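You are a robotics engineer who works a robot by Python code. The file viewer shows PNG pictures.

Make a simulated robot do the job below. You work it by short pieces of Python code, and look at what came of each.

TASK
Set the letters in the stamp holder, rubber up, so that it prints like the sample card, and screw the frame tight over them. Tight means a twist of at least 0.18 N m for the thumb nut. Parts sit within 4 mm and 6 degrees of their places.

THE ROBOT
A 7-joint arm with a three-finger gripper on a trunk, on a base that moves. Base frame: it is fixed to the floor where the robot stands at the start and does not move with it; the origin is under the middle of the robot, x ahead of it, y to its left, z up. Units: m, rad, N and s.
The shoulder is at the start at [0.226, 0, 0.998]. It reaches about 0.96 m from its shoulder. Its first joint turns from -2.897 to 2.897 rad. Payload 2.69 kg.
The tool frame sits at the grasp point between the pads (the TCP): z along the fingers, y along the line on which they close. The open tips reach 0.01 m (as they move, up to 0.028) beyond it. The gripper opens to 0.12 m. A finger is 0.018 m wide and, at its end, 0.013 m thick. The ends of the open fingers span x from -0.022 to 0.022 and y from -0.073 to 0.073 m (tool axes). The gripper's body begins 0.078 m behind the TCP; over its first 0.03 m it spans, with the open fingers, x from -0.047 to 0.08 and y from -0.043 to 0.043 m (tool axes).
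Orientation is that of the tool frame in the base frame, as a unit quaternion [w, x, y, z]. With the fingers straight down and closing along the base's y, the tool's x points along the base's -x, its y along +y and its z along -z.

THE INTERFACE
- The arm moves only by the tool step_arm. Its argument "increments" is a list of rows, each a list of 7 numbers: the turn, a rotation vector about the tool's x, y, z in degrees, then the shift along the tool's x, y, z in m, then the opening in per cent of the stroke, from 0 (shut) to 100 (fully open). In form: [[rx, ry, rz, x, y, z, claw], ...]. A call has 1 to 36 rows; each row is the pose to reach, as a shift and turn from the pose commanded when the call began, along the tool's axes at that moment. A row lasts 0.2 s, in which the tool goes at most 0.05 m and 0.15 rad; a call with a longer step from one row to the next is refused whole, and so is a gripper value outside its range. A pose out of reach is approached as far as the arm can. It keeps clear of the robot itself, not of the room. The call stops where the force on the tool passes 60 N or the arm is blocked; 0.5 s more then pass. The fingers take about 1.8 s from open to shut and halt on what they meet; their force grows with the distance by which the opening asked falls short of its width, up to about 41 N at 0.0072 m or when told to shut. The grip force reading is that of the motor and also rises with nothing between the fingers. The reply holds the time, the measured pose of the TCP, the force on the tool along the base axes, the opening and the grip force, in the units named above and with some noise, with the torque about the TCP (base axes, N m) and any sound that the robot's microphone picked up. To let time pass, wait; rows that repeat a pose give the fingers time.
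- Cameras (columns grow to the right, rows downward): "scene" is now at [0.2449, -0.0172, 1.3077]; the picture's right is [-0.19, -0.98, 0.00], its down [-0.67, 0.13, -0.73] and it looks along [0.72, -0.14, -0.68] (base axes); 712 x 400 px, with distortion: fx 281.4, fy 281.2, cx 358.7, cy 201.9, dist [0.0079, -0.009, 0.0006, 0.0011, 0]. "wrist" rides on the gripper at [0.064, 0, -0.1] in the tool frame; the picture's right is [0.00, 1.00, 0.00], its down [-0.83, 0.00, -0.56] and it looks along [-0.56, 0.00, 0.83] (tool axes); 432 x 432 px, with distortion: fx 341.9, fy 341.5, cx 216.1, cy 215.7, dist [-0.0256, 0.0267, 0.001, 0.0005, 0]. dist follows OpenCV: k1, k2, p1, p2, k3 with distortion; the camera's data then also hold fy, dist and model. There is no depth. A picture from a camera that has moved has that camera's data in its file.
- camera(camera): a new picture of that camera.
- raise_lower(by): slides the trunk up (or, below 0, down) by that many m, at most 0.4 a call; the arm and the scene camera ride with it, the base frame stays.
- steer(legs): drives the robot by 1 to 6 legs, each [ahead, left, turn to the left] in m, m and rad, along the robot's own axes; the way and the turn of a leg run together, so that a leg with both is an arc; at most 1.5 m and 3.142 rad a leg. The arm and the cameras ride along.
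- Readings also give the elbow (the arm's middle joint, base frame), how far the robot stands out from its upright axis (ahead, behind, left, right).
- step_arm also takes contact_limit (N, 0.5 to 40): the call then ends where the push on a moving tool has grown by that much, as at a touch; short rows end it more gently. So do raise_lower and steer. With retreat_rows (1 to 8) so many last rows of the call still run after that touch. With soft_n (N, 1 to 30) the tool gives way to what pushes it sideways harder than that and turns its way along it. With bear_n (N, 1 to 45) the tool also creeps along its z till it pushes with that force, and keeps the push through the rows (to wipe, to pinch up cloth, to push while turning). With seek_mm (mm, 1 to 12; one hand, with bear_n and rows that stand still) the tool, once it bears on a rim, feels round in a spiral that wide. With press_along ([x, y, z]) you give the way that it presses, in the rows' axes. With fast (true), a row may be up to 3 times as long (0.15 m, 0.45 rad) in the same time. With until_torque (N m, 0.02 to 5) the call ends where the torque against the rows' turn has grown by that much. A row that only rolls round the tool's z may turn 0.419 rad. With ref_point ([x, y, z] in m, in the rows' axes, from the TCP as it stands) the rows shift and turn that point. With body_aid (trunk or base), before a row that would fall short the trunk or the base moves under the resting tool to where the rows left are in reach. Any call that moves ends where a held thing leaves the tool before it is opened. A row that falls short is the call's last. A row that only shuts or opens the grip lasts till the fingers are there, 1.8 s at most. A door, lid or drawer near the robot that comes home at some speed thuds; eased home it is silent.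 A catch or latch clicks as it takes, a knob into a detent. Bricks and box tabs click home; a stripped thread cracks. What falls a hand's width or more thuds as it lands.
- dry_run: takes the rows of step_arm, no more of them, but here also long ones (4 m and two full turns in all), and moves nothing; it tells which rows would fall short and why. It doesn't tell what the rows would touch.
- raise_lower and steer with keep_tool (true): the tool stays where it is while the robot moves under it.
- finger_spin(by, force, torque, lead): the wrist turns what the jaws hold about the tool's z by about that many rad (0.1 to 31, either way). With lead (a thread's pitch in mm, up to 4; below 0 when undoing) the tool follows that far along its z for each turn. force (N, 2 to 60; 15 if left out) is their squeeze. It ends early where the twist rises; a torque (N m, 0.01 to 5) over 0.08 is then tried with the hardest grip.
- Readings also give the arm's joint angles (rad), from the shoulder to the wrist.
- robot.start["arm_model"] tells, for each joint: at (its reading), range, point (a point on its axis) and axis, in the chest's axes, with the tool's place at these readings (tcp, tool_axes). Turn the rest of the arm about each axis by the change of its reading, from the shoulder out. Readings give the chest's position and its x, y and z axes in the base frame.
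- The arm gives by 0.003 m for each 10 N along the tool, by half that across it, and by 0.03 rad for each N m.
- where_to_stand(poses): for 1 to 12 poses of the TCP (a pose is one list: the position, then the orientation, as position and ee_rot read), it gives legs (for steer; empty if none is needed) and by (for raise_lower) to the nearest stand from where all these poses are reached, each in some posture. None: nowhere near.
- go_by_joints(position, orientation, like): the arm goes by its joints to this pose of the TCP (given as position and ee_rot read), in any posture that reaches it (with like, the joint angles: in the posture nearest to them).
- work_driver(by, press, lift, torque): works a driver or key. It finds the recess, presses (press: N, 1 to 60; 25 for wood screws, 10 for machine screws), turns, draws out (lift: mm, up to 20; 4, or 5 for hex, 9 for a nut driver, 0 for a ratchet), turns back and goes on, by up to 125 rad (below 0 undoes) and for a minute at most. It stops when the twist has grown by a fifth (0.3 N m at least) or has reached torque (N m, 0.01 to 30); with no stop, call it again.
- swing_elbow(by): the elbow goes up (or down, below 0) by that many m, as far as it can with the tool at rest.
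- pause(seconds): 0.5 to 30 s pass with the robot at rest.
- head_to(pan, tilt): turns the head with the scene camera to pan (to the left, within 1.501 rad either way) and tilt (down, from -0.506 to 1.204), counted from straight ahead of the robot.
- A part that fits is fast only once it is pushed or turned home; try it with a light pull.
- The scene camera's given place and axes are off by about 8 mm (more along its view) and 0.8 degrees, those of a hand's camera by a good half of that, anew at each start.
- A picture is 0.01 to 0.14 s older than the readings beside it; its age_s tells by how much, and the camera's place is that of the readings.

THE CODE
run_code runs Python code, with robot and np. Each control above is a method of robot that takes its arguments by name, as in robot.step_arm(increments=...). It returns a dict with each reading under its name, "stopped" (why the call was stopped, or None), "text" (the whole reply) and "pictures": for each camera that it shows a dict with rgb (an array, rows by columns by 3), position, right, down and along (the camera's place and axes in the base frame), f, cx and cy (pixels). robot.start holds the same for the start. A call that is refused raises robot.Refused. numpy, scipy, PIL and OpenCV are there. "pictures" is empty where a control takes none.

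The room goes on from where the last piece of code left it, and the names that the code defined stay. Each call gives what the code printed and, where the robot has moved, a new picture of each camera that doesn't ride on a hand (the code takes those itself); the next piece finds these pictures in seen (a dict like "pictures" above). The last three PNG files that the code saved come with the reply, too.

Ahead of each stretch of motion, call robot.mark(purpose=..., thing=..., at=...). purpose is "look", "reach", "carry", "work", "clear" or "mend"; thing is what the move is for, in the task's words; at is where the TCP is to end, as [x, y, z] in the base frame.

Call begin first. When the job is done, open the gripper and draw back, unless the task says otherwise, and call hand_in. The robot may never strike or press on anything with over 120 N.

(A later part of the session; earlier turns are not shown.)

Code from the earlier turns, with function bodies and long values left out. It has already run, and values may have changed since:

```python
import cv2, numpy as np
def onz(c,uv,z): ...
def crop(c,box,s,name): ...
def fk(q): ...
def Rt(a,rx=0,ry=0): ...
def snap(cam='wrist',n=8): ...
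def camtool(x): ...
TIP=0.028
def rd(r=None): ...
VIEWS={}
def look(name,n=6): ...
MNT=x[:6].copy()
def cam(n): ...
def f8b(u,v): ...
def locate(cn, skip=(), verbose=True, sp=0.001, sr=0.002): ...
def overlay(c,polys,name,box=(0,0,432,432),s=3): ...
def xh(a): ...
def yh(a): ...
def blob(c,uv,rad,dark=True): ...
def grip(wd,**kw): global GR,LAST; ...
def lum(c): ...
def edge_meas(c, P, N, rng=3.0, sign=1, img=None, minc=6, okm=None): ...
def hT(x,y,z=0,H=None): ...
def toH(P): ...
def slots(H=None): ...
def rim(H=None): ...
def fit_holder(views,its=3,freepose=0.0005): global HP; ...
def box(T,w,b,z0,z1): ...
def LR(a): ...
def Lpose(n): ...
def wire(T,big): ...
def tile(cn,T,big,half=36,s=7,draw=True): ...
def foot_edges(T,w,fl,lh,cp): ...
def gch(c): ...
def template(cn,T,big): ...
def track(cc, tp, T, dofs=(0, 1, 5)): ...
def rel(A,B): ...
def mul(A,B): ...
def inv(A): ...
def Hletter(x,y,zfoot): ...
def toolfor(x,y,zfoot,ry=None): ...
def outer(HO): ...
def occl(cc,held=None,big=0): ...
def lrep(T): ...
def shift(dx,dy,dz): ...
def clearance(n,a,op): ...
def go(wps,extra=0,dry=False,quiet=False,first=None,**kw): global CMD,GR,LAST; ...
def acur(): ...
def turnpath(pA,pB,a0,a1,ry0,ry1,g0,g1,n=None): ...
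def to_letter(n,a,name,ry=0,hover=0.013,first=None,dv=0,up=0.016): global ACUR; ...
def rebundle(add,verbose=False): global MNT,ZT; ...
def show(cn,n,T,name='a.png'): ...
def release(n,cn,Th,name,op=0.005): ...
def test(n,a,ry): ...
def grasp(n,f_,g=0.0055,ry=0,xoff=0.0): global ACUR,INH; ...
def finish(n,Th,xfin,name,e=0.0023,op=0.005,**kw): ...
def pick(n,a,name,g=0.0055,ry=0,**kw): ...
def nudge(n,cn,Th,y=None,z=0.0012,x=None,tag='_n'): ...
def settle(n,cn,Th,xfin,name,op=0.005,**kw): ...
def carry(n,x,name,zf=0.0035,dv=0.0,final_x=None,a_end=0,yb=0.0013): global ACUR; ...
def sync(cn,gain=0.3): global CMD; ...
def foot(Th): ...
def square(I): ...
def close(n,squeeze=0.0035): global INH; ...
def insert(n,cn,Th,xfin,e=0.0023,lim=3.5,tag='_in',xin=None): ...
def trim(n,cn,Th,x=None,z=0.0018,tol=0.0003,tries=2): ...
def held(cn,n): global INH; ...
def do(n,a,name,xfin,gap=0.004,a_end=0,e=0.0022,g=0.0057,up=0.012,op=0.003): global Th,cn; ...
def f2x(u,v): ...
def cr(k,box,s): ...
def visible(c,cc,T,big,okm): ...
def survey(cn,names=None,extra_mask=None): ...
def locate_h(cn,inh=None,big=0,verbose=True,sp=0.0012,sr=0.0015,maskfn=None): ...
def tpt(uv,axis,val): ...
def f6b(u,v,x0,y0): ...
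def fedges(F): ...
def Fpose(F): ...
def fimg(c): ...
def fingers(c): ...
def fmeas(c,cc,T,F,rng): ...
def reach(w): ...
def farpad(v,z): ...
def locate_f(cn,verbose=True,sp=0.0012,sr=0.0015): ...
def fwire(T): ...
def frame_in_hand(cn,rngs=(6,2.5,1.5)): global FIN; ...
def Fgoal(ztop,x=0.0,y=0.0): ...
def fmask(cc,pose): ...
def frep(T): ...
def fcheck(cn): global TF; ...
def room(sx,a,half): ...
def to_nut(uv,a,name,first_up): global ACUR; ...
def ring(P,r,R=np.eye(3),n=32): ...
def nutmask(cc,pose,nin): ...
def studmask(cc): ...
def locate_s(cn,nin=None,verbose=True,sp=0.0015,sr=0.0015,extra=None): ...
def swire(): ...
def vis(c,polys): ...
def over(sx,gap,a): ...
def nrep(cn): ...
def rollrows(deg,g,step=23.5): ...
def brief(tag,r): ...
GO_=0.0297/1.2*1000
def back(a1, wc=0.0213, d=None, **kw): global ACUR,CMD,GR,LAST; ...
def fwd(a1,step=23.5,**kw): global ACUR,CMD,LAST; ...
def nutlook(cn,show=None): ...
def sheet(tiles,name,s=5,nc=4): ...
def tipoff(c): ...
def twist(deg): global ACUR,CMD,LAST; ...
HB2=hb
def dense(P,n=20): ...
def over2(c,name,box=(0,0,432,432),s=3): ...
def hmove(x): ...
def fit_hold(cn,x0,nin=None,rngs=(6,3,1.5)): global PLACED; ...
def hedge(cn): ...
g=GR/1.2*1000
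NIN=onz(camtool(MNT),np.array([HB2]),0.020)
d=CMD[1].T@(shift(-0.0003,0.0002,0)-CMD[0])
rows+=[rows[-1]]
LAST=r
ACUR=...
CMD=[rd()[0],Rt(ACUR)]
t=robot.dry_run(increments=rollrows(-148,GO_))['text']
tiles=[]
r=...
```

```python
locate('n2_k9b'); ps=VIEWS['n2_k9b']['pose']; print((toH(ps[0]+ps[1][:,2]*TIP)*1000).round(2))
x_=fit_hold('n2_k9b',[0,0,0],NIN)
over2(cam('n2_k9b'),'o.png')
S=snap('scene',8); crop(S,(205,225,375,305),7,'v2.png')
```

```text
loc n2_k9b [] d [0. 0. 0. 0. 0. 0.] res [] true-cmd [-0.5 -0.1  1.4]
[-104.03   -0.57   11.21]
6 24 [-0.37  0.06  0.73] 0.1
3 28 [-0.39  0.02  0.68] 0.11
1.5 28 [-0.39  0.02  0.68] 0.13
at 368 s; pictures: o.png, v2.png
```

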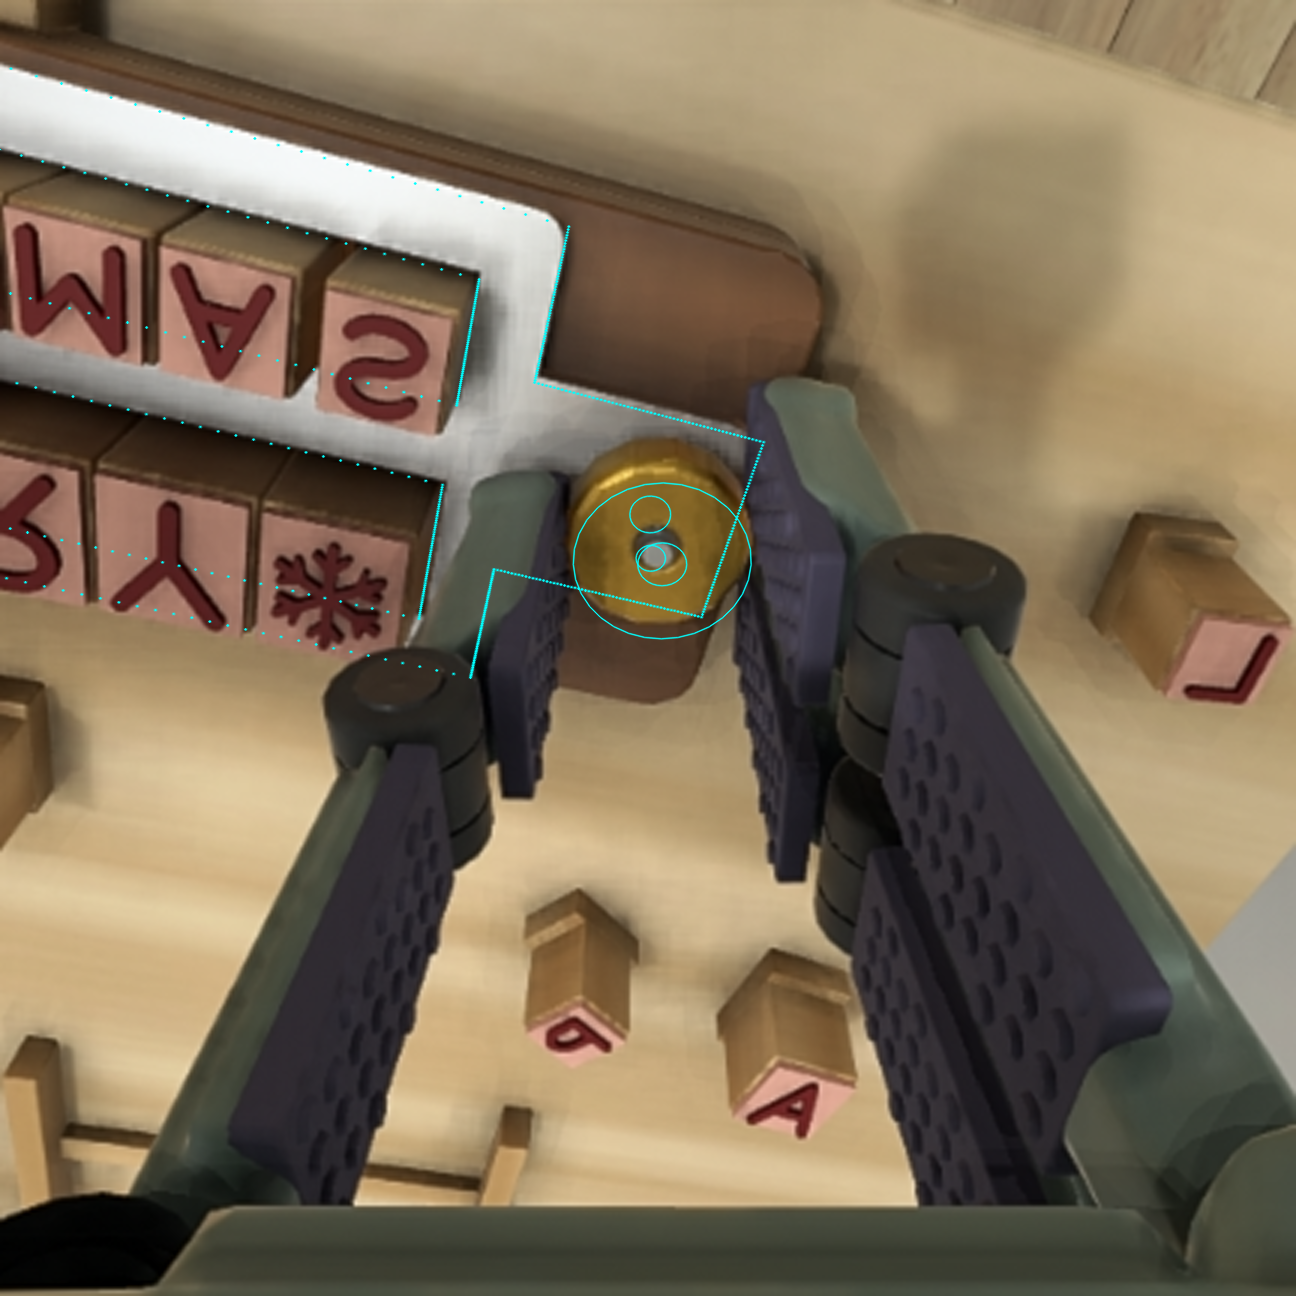

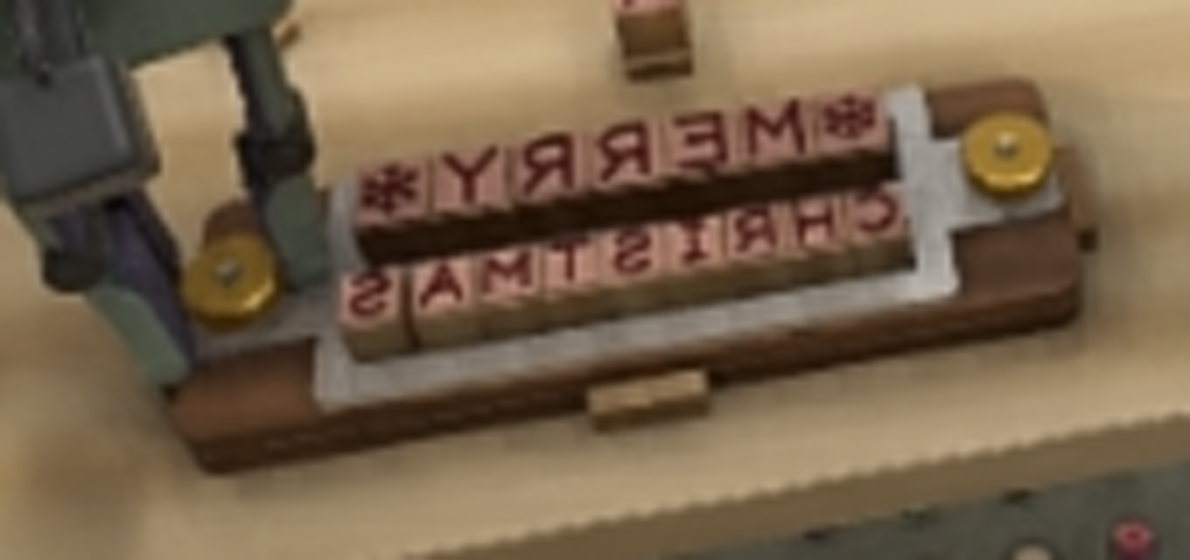

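```python
r=grip(0.0); print(r['wrist_torque'])
def twist(deg,guard=0.45):
    global LAST,ACUR,CMD
    n=max(1,int(np.ceil(deg/3)))
    rows=[[0,0,deg*k/n,0,0,0,0] for k in range(1,n+1)]; rows+=[rows[-1]]*2
    r=robot.step_arm(increments=rows,until_torque=guard); LAST=r; ACUR-=deg; CMD=[CMD[0],Rt(ACUR)]; brief('twist',r); return r
r=twist(18)
c=nutlook('n2_T0','v.png')
```

```text
grip t 368.5 None w 0.0244 f 32.2 F [1.0, -0.3, 0.3] [0.7581, 0.0635, 0.8929]
[0.0, 0.01, -0.04]
twist t 371.0  tip [-104.2   -0.1   10. ] a [86.6 -0.2 -0.2] F [1.7, -2.8, -0.8] [0.92, -2.26, -0.01] tq [-0.08, -0.04, 0.26] w 0.0244 37.5 J7 -1.648 elb 1.0929 
  n2_T0 tip [-102.84    0.28   10.29] [86.7 -0.  -0.2] n 27
at 371 s; pictures: scene, v.png
```

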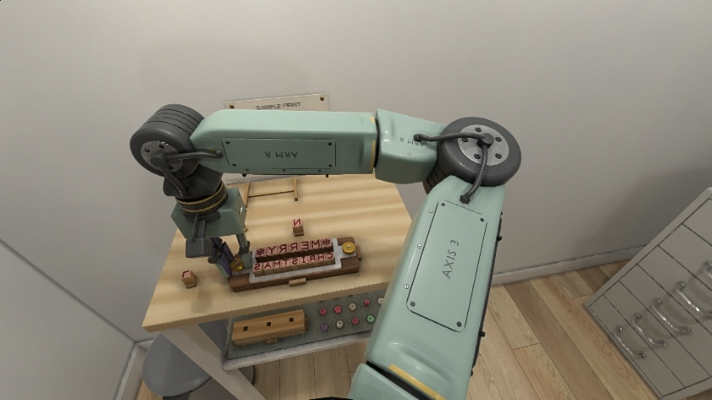

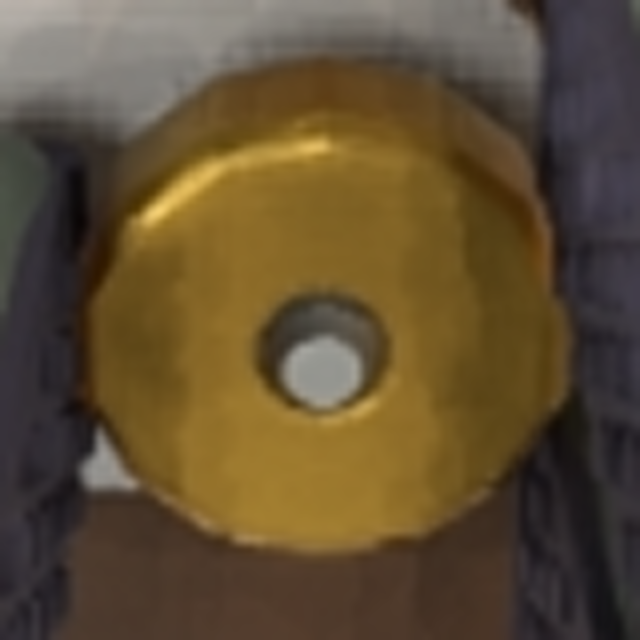

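```python
r=twist(4)
r=robot.pause(seconds=0.5); LAST=r; brief('pause',r)
c=nutlook('n2_T1'); crop(c,(0,0,432,432),2,'v.png')
```

```text
twist t 371.9  tip [-104.    -0.5   10. ] a [82.5 -0.1  0. ] F [1.3, -2.5, 0.9] [1.63, -2.55, 0.32] tq [-0.06, -0.01, 0.26] w 0.0244 38.4 J7 -1.58 elb 1.0972 
pause t 372.4  tip [-104.    -0.4   10. ] a [82.5 -0.1 -0.1] F [0.9, -2.7, -0.2] [1.3, -2.39, -0.04] tq [-0.03, -0.02, 0.19] w 0.0244 38.3 J7 -1.578 elb 1.0972 
  n2_T1 tip [-102.69   -0.04   10.25] [82.4 -0.   0.1] n 27
at 372 s; pictures: scene, v.png
```

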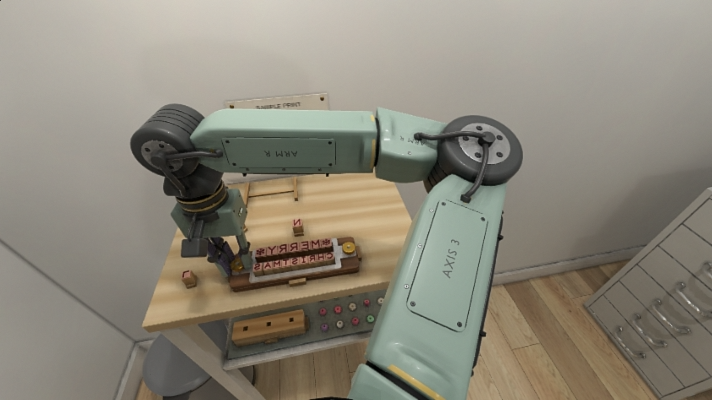

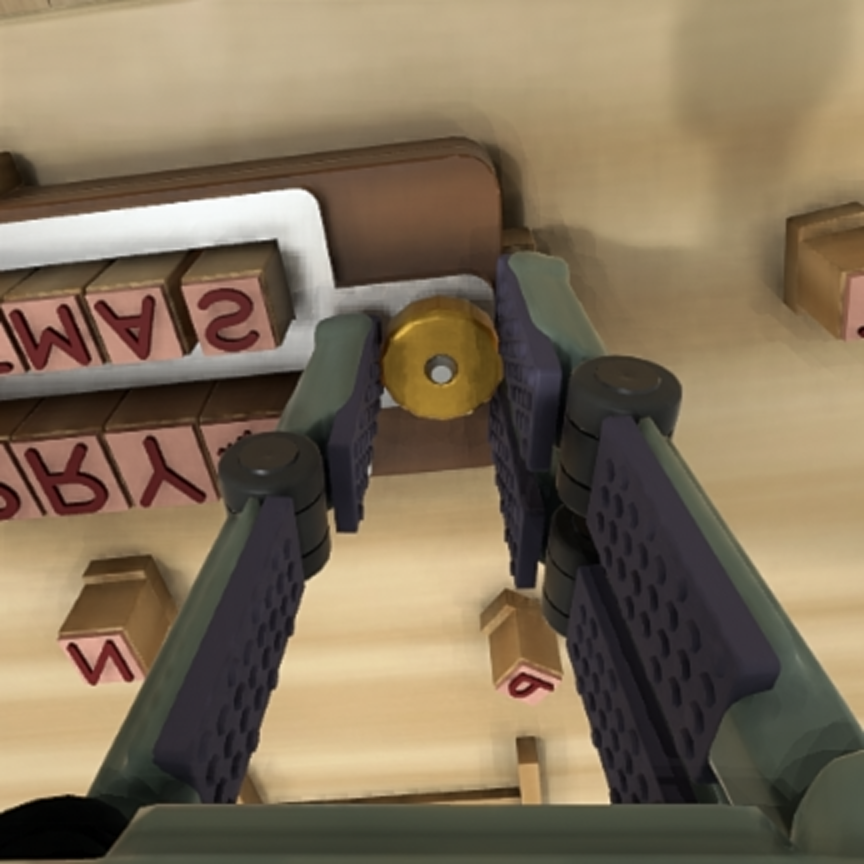

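```python
r=twist(8)
r=robot.pause(seconds=0.5); LAST=r; brief('pause',r)
c=nutlook('n2_T2')
sheet([np.clip(VIEWS[n]['rgb'][140:220,180:260],0,255).astype(np.uint8) for n in('n2_k9b','n2_T0','n2_T1','n2_T2')],'v.png',8,2)
```

```text
twist t 373.5  tip [-103.9   -0.8    9.9] a [74.6  0.2  0.2] F [0.0, -1.2, 1.4] [-0.29, -0.44, 0.21] tq [0.01, -0.04, 0.25] w 0.0244 38.8 J7 -1.449 elb 1.1024 
pause t 374.0  tip [-103.9   -0.8    9.9] a [74.6  0.2  0.1] F [-1.1, -0.5, 0.2] [-0.87, -0.49, 0.13] tq [0.13, -0.01, 0.15] w 0.0244 38.7 J7 -1.447 elb 1.1024 
  n2_T2 tip [-102.59   -0.34   10.07] [74.6  0.2  0.1] n 33
at 374 s; pictures: scene, v.png
```

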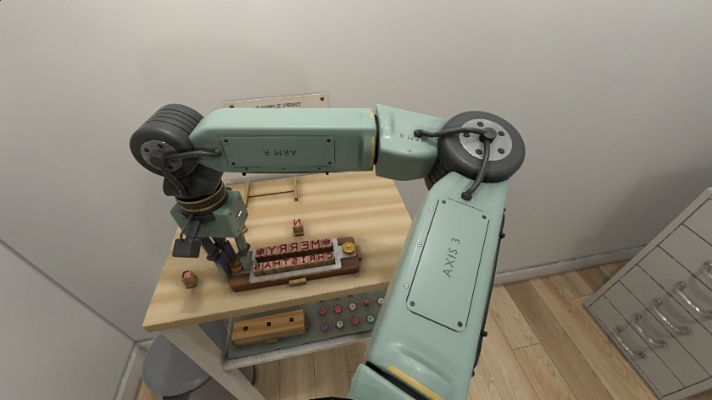

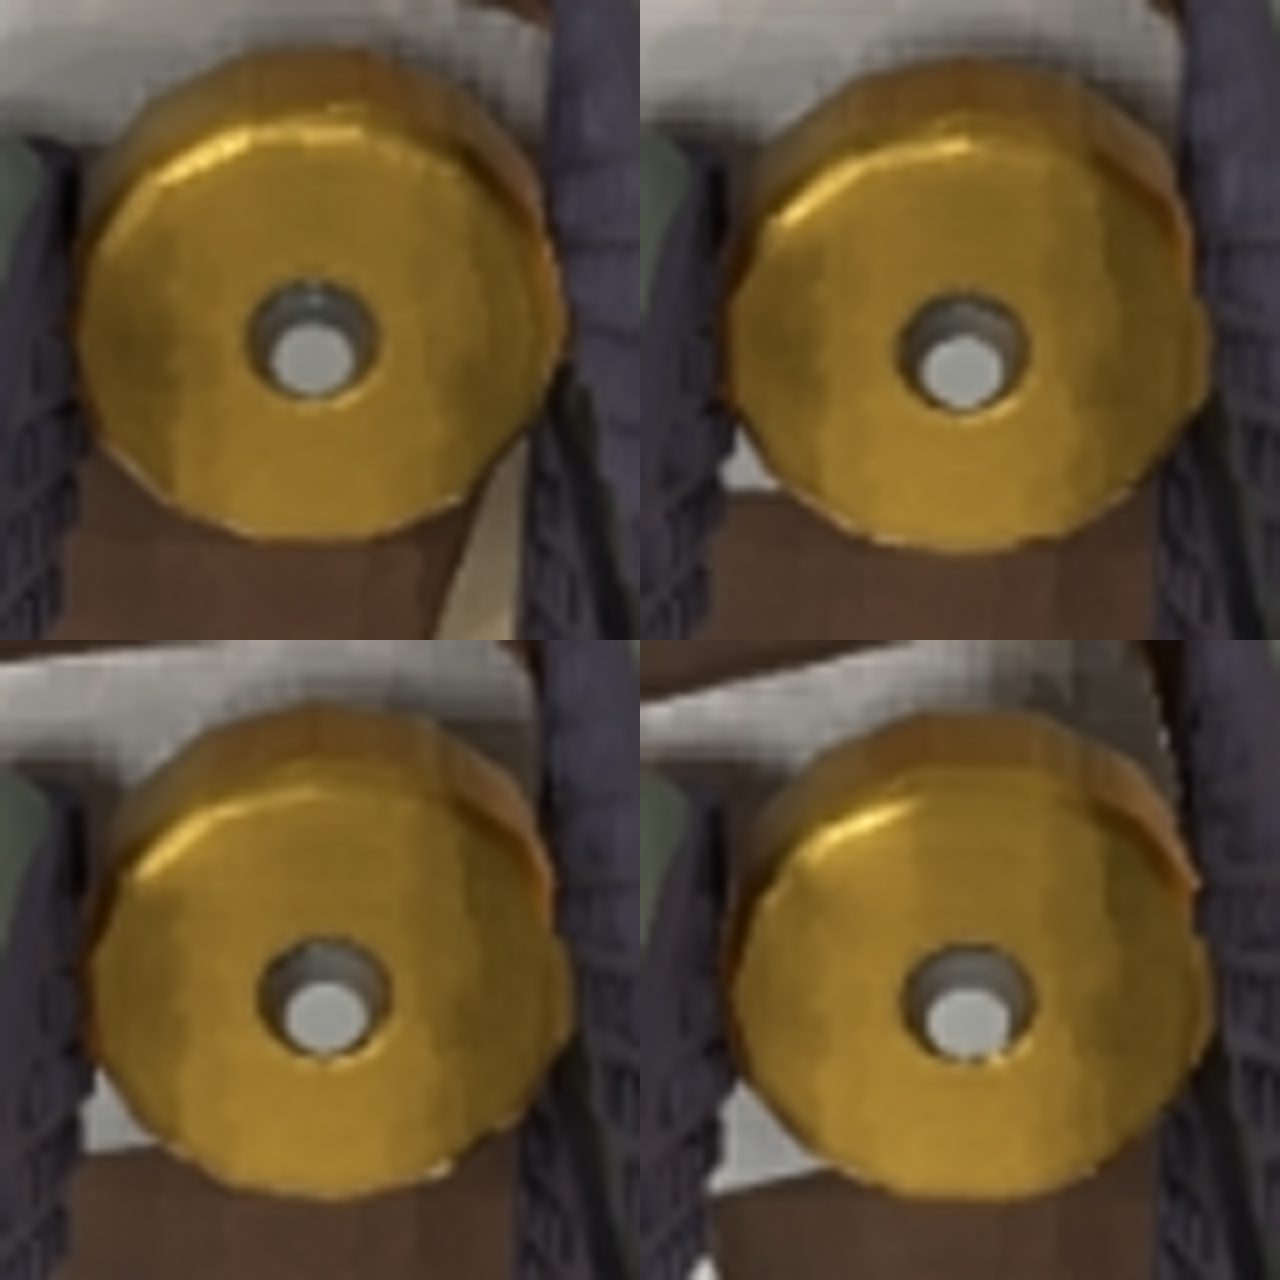

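```python
rows=[[0,0,0,0,0,0,GO_],[0,0,0,0,0,0.0015,GO_],[0,0,0,0,0,0.003,GO_],[0,0,0,0,0,0.003,GO_],[0,0,0,0,0,0.003,0]]
r=robot.step_arm(increments=rows); LAST=r; GR=0.0; brief('regrip',r)
c=nutlook('n2_T3')
r=twist(12)
c=nutlook('n2_T4')
sheet([np.clip(VIEWS[n]['rgb'][140:230,175:265],0,255).astype(np.uint8) for n in('n2_T3','n2_T4')],'v.png',8,2)
```

```text
regrip t 376.0  tip [-103.4   -1.     7.7] a [74.   0.3  0.1] F [-2.3, -2.4, 0.0] [-1.6, -1.31, 0.21] tq [-0.03, 0.09, 0.01] w 0.0244 40.8 J7 -1.436 elb 1.1043 
  n2_T3 tip [-102.64   -0.33    7.5 ] [74.   0.4  0. ] n 30
twist t 377.7  tip [-103.7   -0.9    7.2] a [62.7  0.2  0.1] F [-1.8, -1.6, 0.2] [-2.64, -1.72, 0.29] tq [0.02, -0.03, 0.19] w 0.0244 40.6 J7 -1.25 elb 1.1105 
  n2_T4 tip [-103.02   -0.65    6.92] [62.9  0.4  0.3] n 32
at 378 s; pictures: scene, v.png
```

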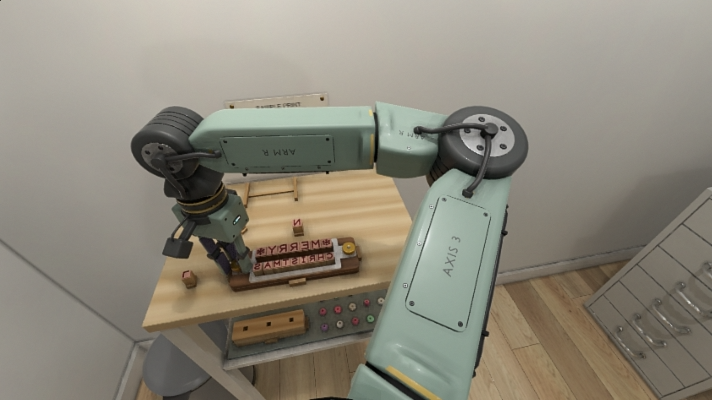

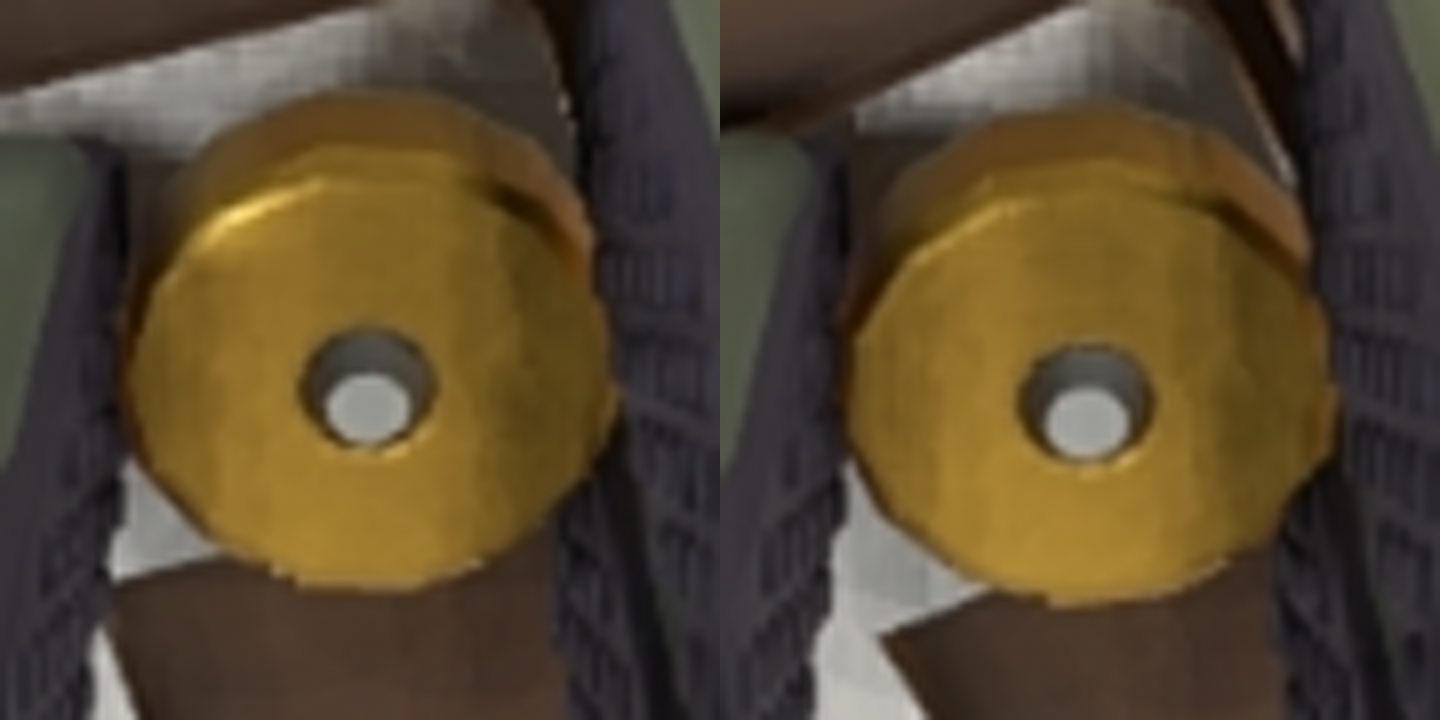

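```python
names=['n2_T4']
for k in range(3):
    r=twist(4); c=nutlook('n2_U%d'%k); names.append('n2_U%d'%k)
    if r['wrist_torque'][2]>=0.28: break
sheet([np.clip(VIEWS[n]['rgb'][145:230,178:263],0,255).astype(np.uint8) for n in names],'v.png',8,2)
```

```text
twist t 378.6  tip [-104.1    0.2    7.3] a [58.3  0.1  0.1] F [-0.8, -0.1, -1.0] [-0.14, -0.03, 0.36] tq [0.03, -0.05, 0.25] w 0.0244 40.7 J7 -1.18 elb 1.1143 
  n2_U0 tip [-102.93   -0.23    6.32] [58.4  0.1  0.2] n 32
twist t 379.9  tip [-104.2    0.2    7.5] a [54.6 -0.   0.2] F [-0.8, 0.6, -3.3] [0.08, 0.59, -0.01] tq [0.03, -0.03, 0.15] w 0.0242 40.7 J7 -1.114 elb 1.115 
  n2_U1 tip [-103.5    -0.27    6.37] [54.6  0.   0.2] n 34
twist t 380.8  tip [-104.6    0.     7.6] a [50.5 -0.1  0.2] F [2.2, 0.9, -0.4] [3.08, 1.78, -0.95] tq [-0.01, -0.04, 0.26] w 0.0242 40.7 J7 -1.049 elb 1.1176 
  n2_U2 tip [-103.78   -0.52    6.49] [50.8 -0.1  0.3] n 37
at 381 s; pictures: scene, v.png
```

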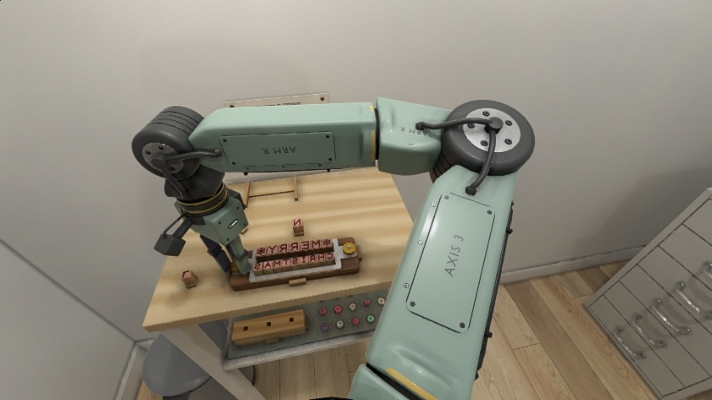

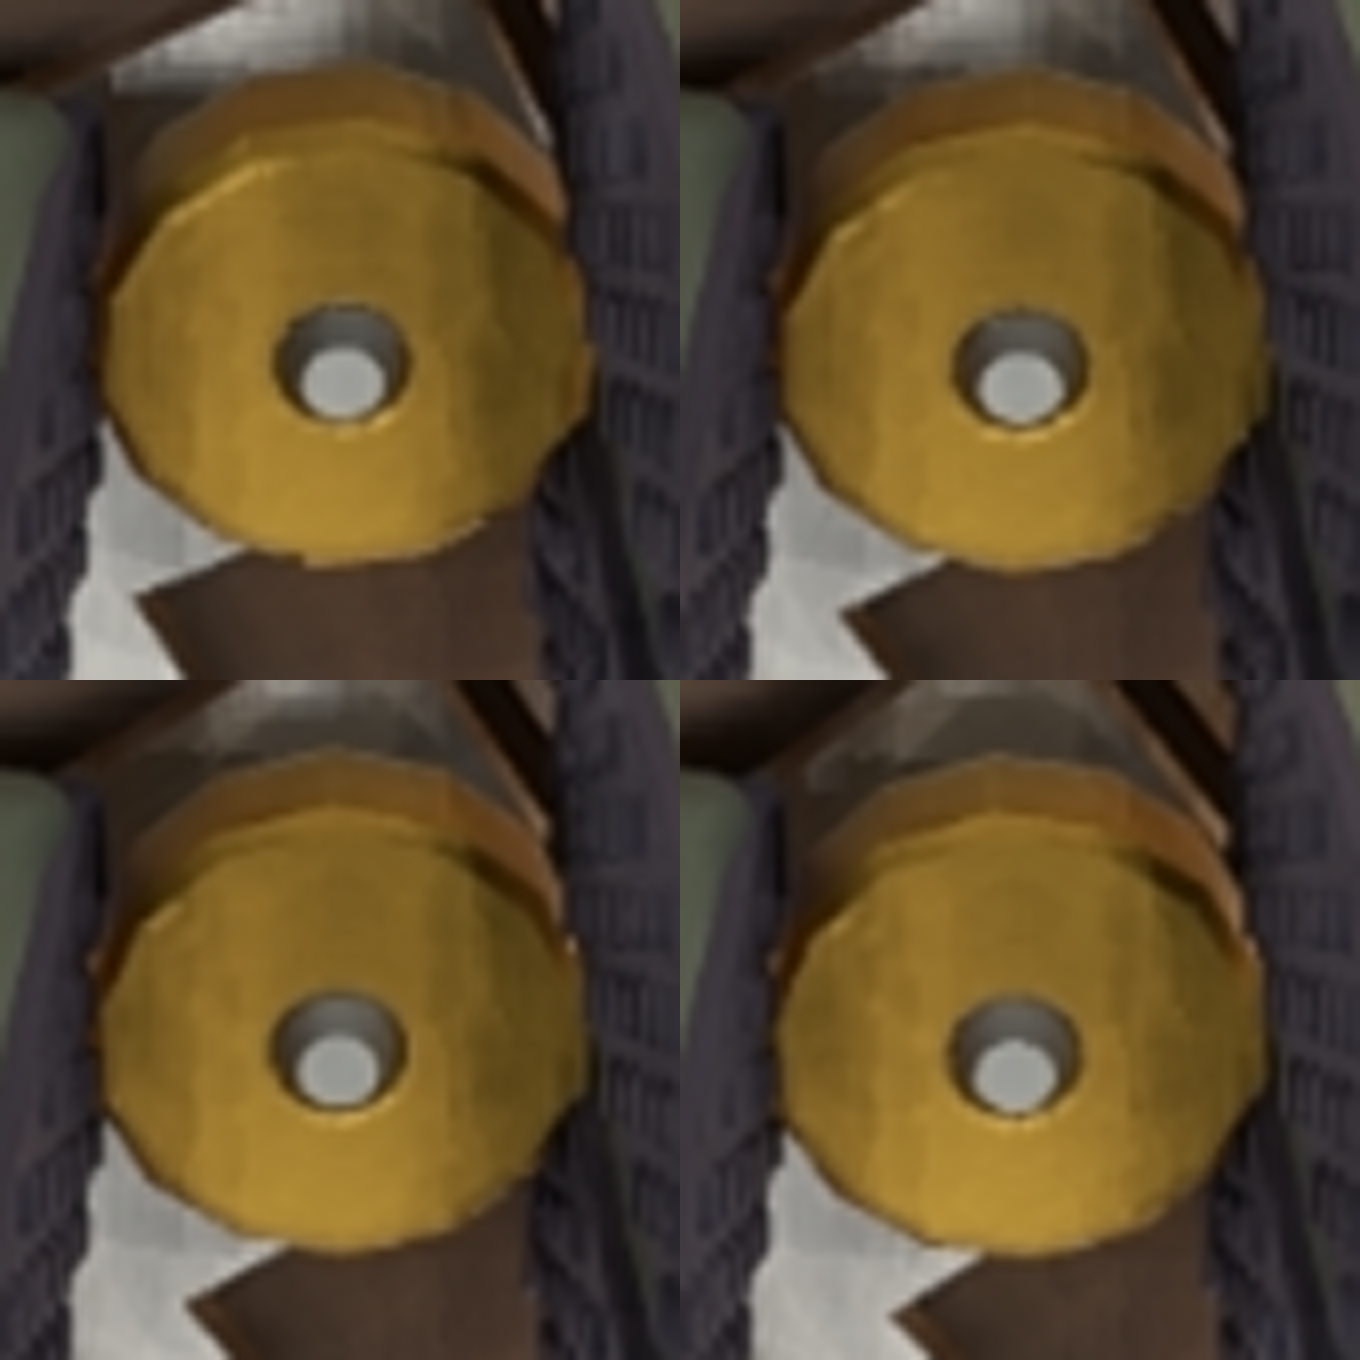

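```python
tq=[]
for k in range(4):
    r=robot.pause(seconds=0.5); LAST=r; tq.append(r['wrist_torque'][2])
print(tq,np.mean(tq)); print(r['text'])
```

```text
[0.24, 0.19, 0.21, 0.25] 0.2225
t: 382.9
position: [0.7591, 0.0641, 0.8907]
ee_rot: [-0.001, 0.597, 0.802, 0.002]
force: [3.0, 1.4, 0.0]
mean force: [3.2, 1.94, -0.67]
wrist_torque: [0.07, -0.07, 0.25]
gripper_width: 0.0242
gripper_force: 41.1
joint angles: [0.761, 1.897, -1.368, 2.15, -1.189, 1.55, -1.047]
elbow: [0.4866, -0.1776, 1.1176]
trunk travel left (down, up): [-0.574, 0.039]
robot x, y, heading: [0.196, 0.278, -0.602]
stands out: [0.629, 0.306, 0.306, 0.306]
chest position: [0.3022, 0.2042, 0.996]
chest axes: [[0.8224, -0.569, -0.0002], [0.569, 0.8224, -0.0003], [0.0004, 0.0001, 1.0]]
head pan, tilt: [-0.192, 0.75]
at 383 s; pictures: scene
```

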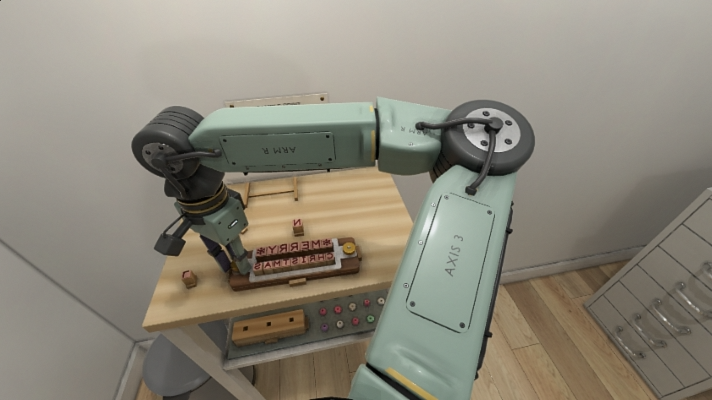

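```python
p0=VIEWS['n2_U2']['pose'][0].copy(); CMD=[p0,Rt(ACUR)]; R=CMD[1]
pe=p0+[0,0,0.15]
robot.mark(purpose='clear',thing='second thumb nut',at=list(pe))
grip(0.0305)
wp=[(p0+[0,0,0.022],R,0.0305,0.011),(p0+[0,0,0.04],R,0.034,0.02),(pe,R,0.08,0.035)]
assert go(wp,dry=True,extra=1)
go(wp,extra=1)
c=look('end',8); crop(c,(0,0,432,432),3,'v.png')
S=snap('scene',10); crop(S,(170,170,380,305),6,'v2.png')
crop(S,(205,85,345,165),6,'v3.png')
```

```text
grip t 384.1 None w 0.031 f 0.0 F [-1.0, 0.6, 0.9] [0.759, 0.064, 0.8907]
t 386.1 rows 9  tip [-127.1 -101.1 1014.8] ang [49.9  0.3 -0.1] F [0.4, 0.5, -1.0] w 0.0794 0.1 q [ 0.72  2.02 -1.09  1.9  -0.97  1.83 -1.09]
at 386 s; pictures: scene, v.png, v2.png, v3.png
```

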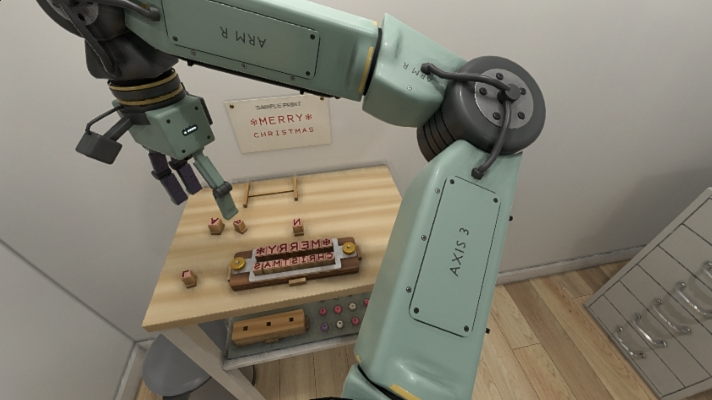

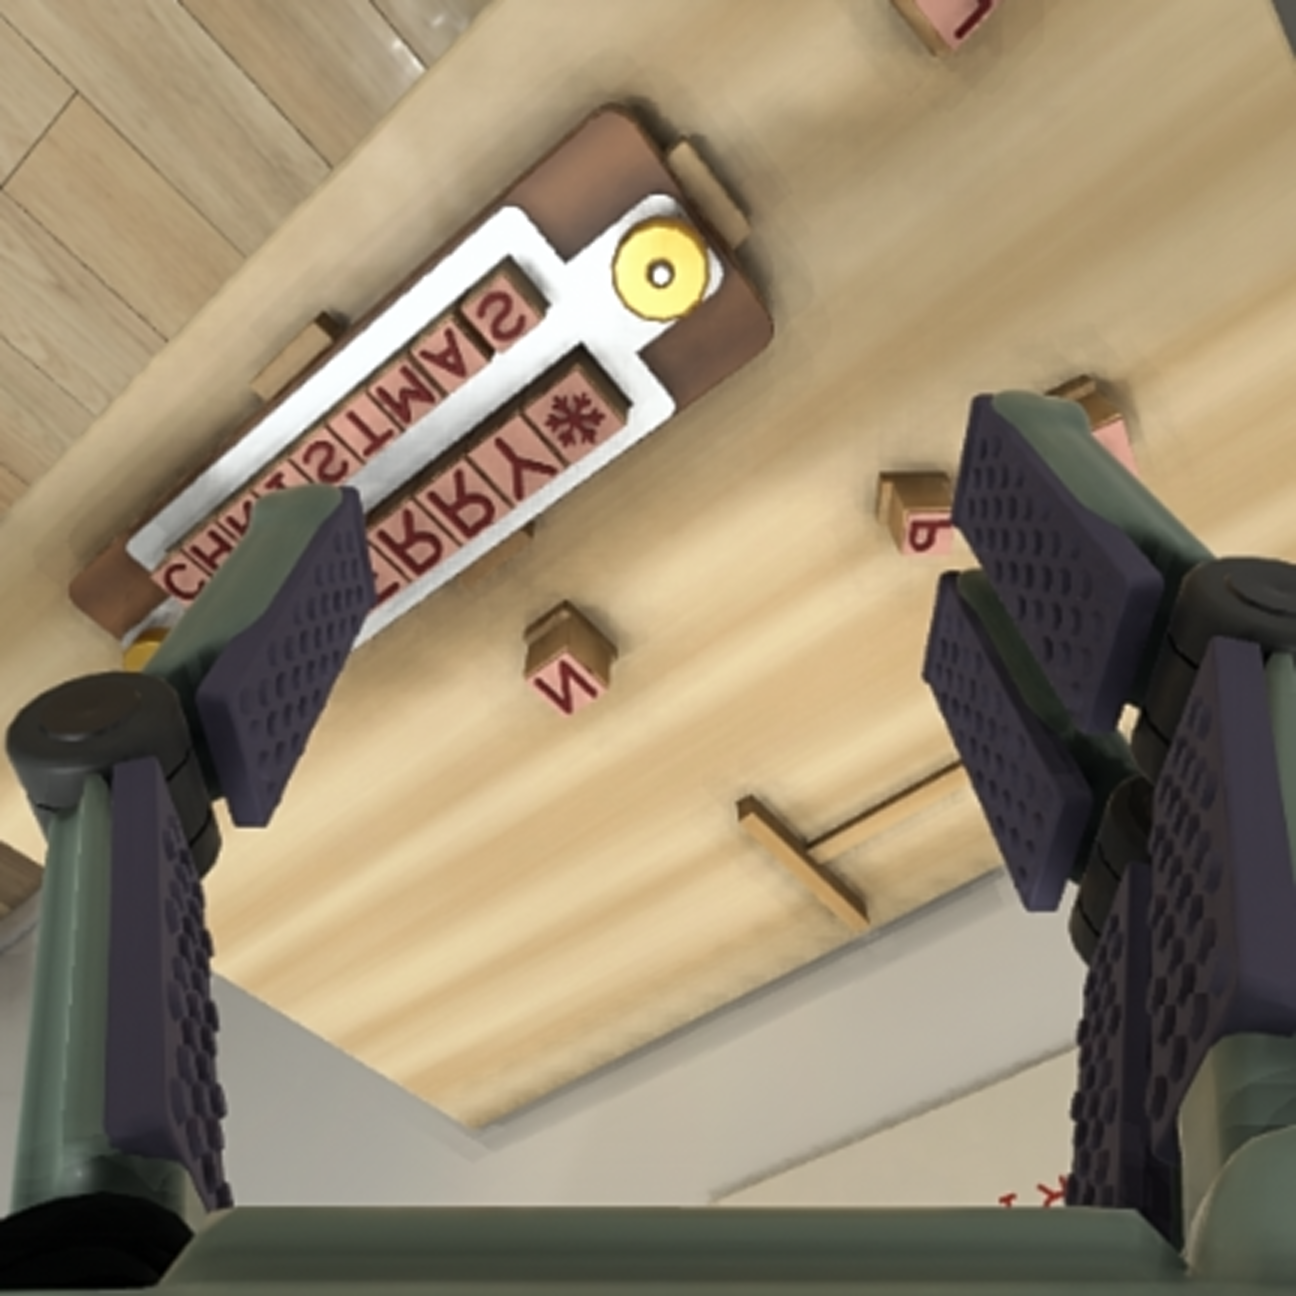

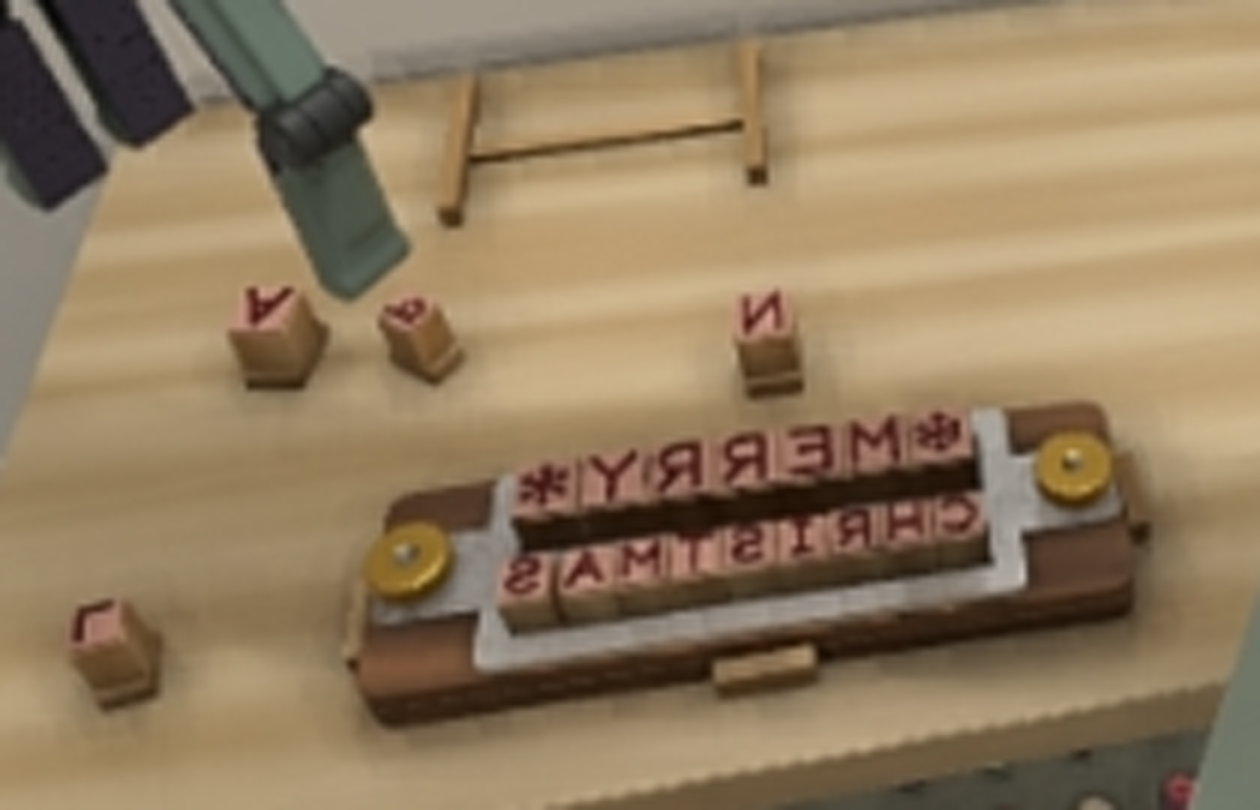

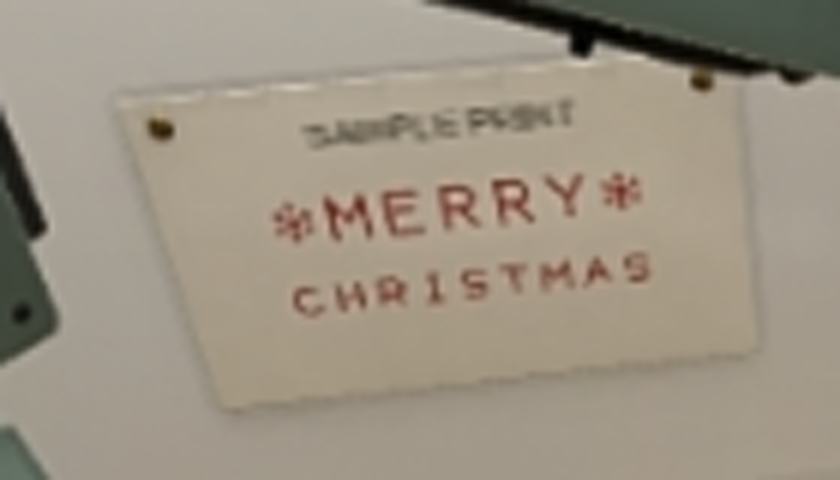

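Request:
hand_in()

```text
Handed in.
```

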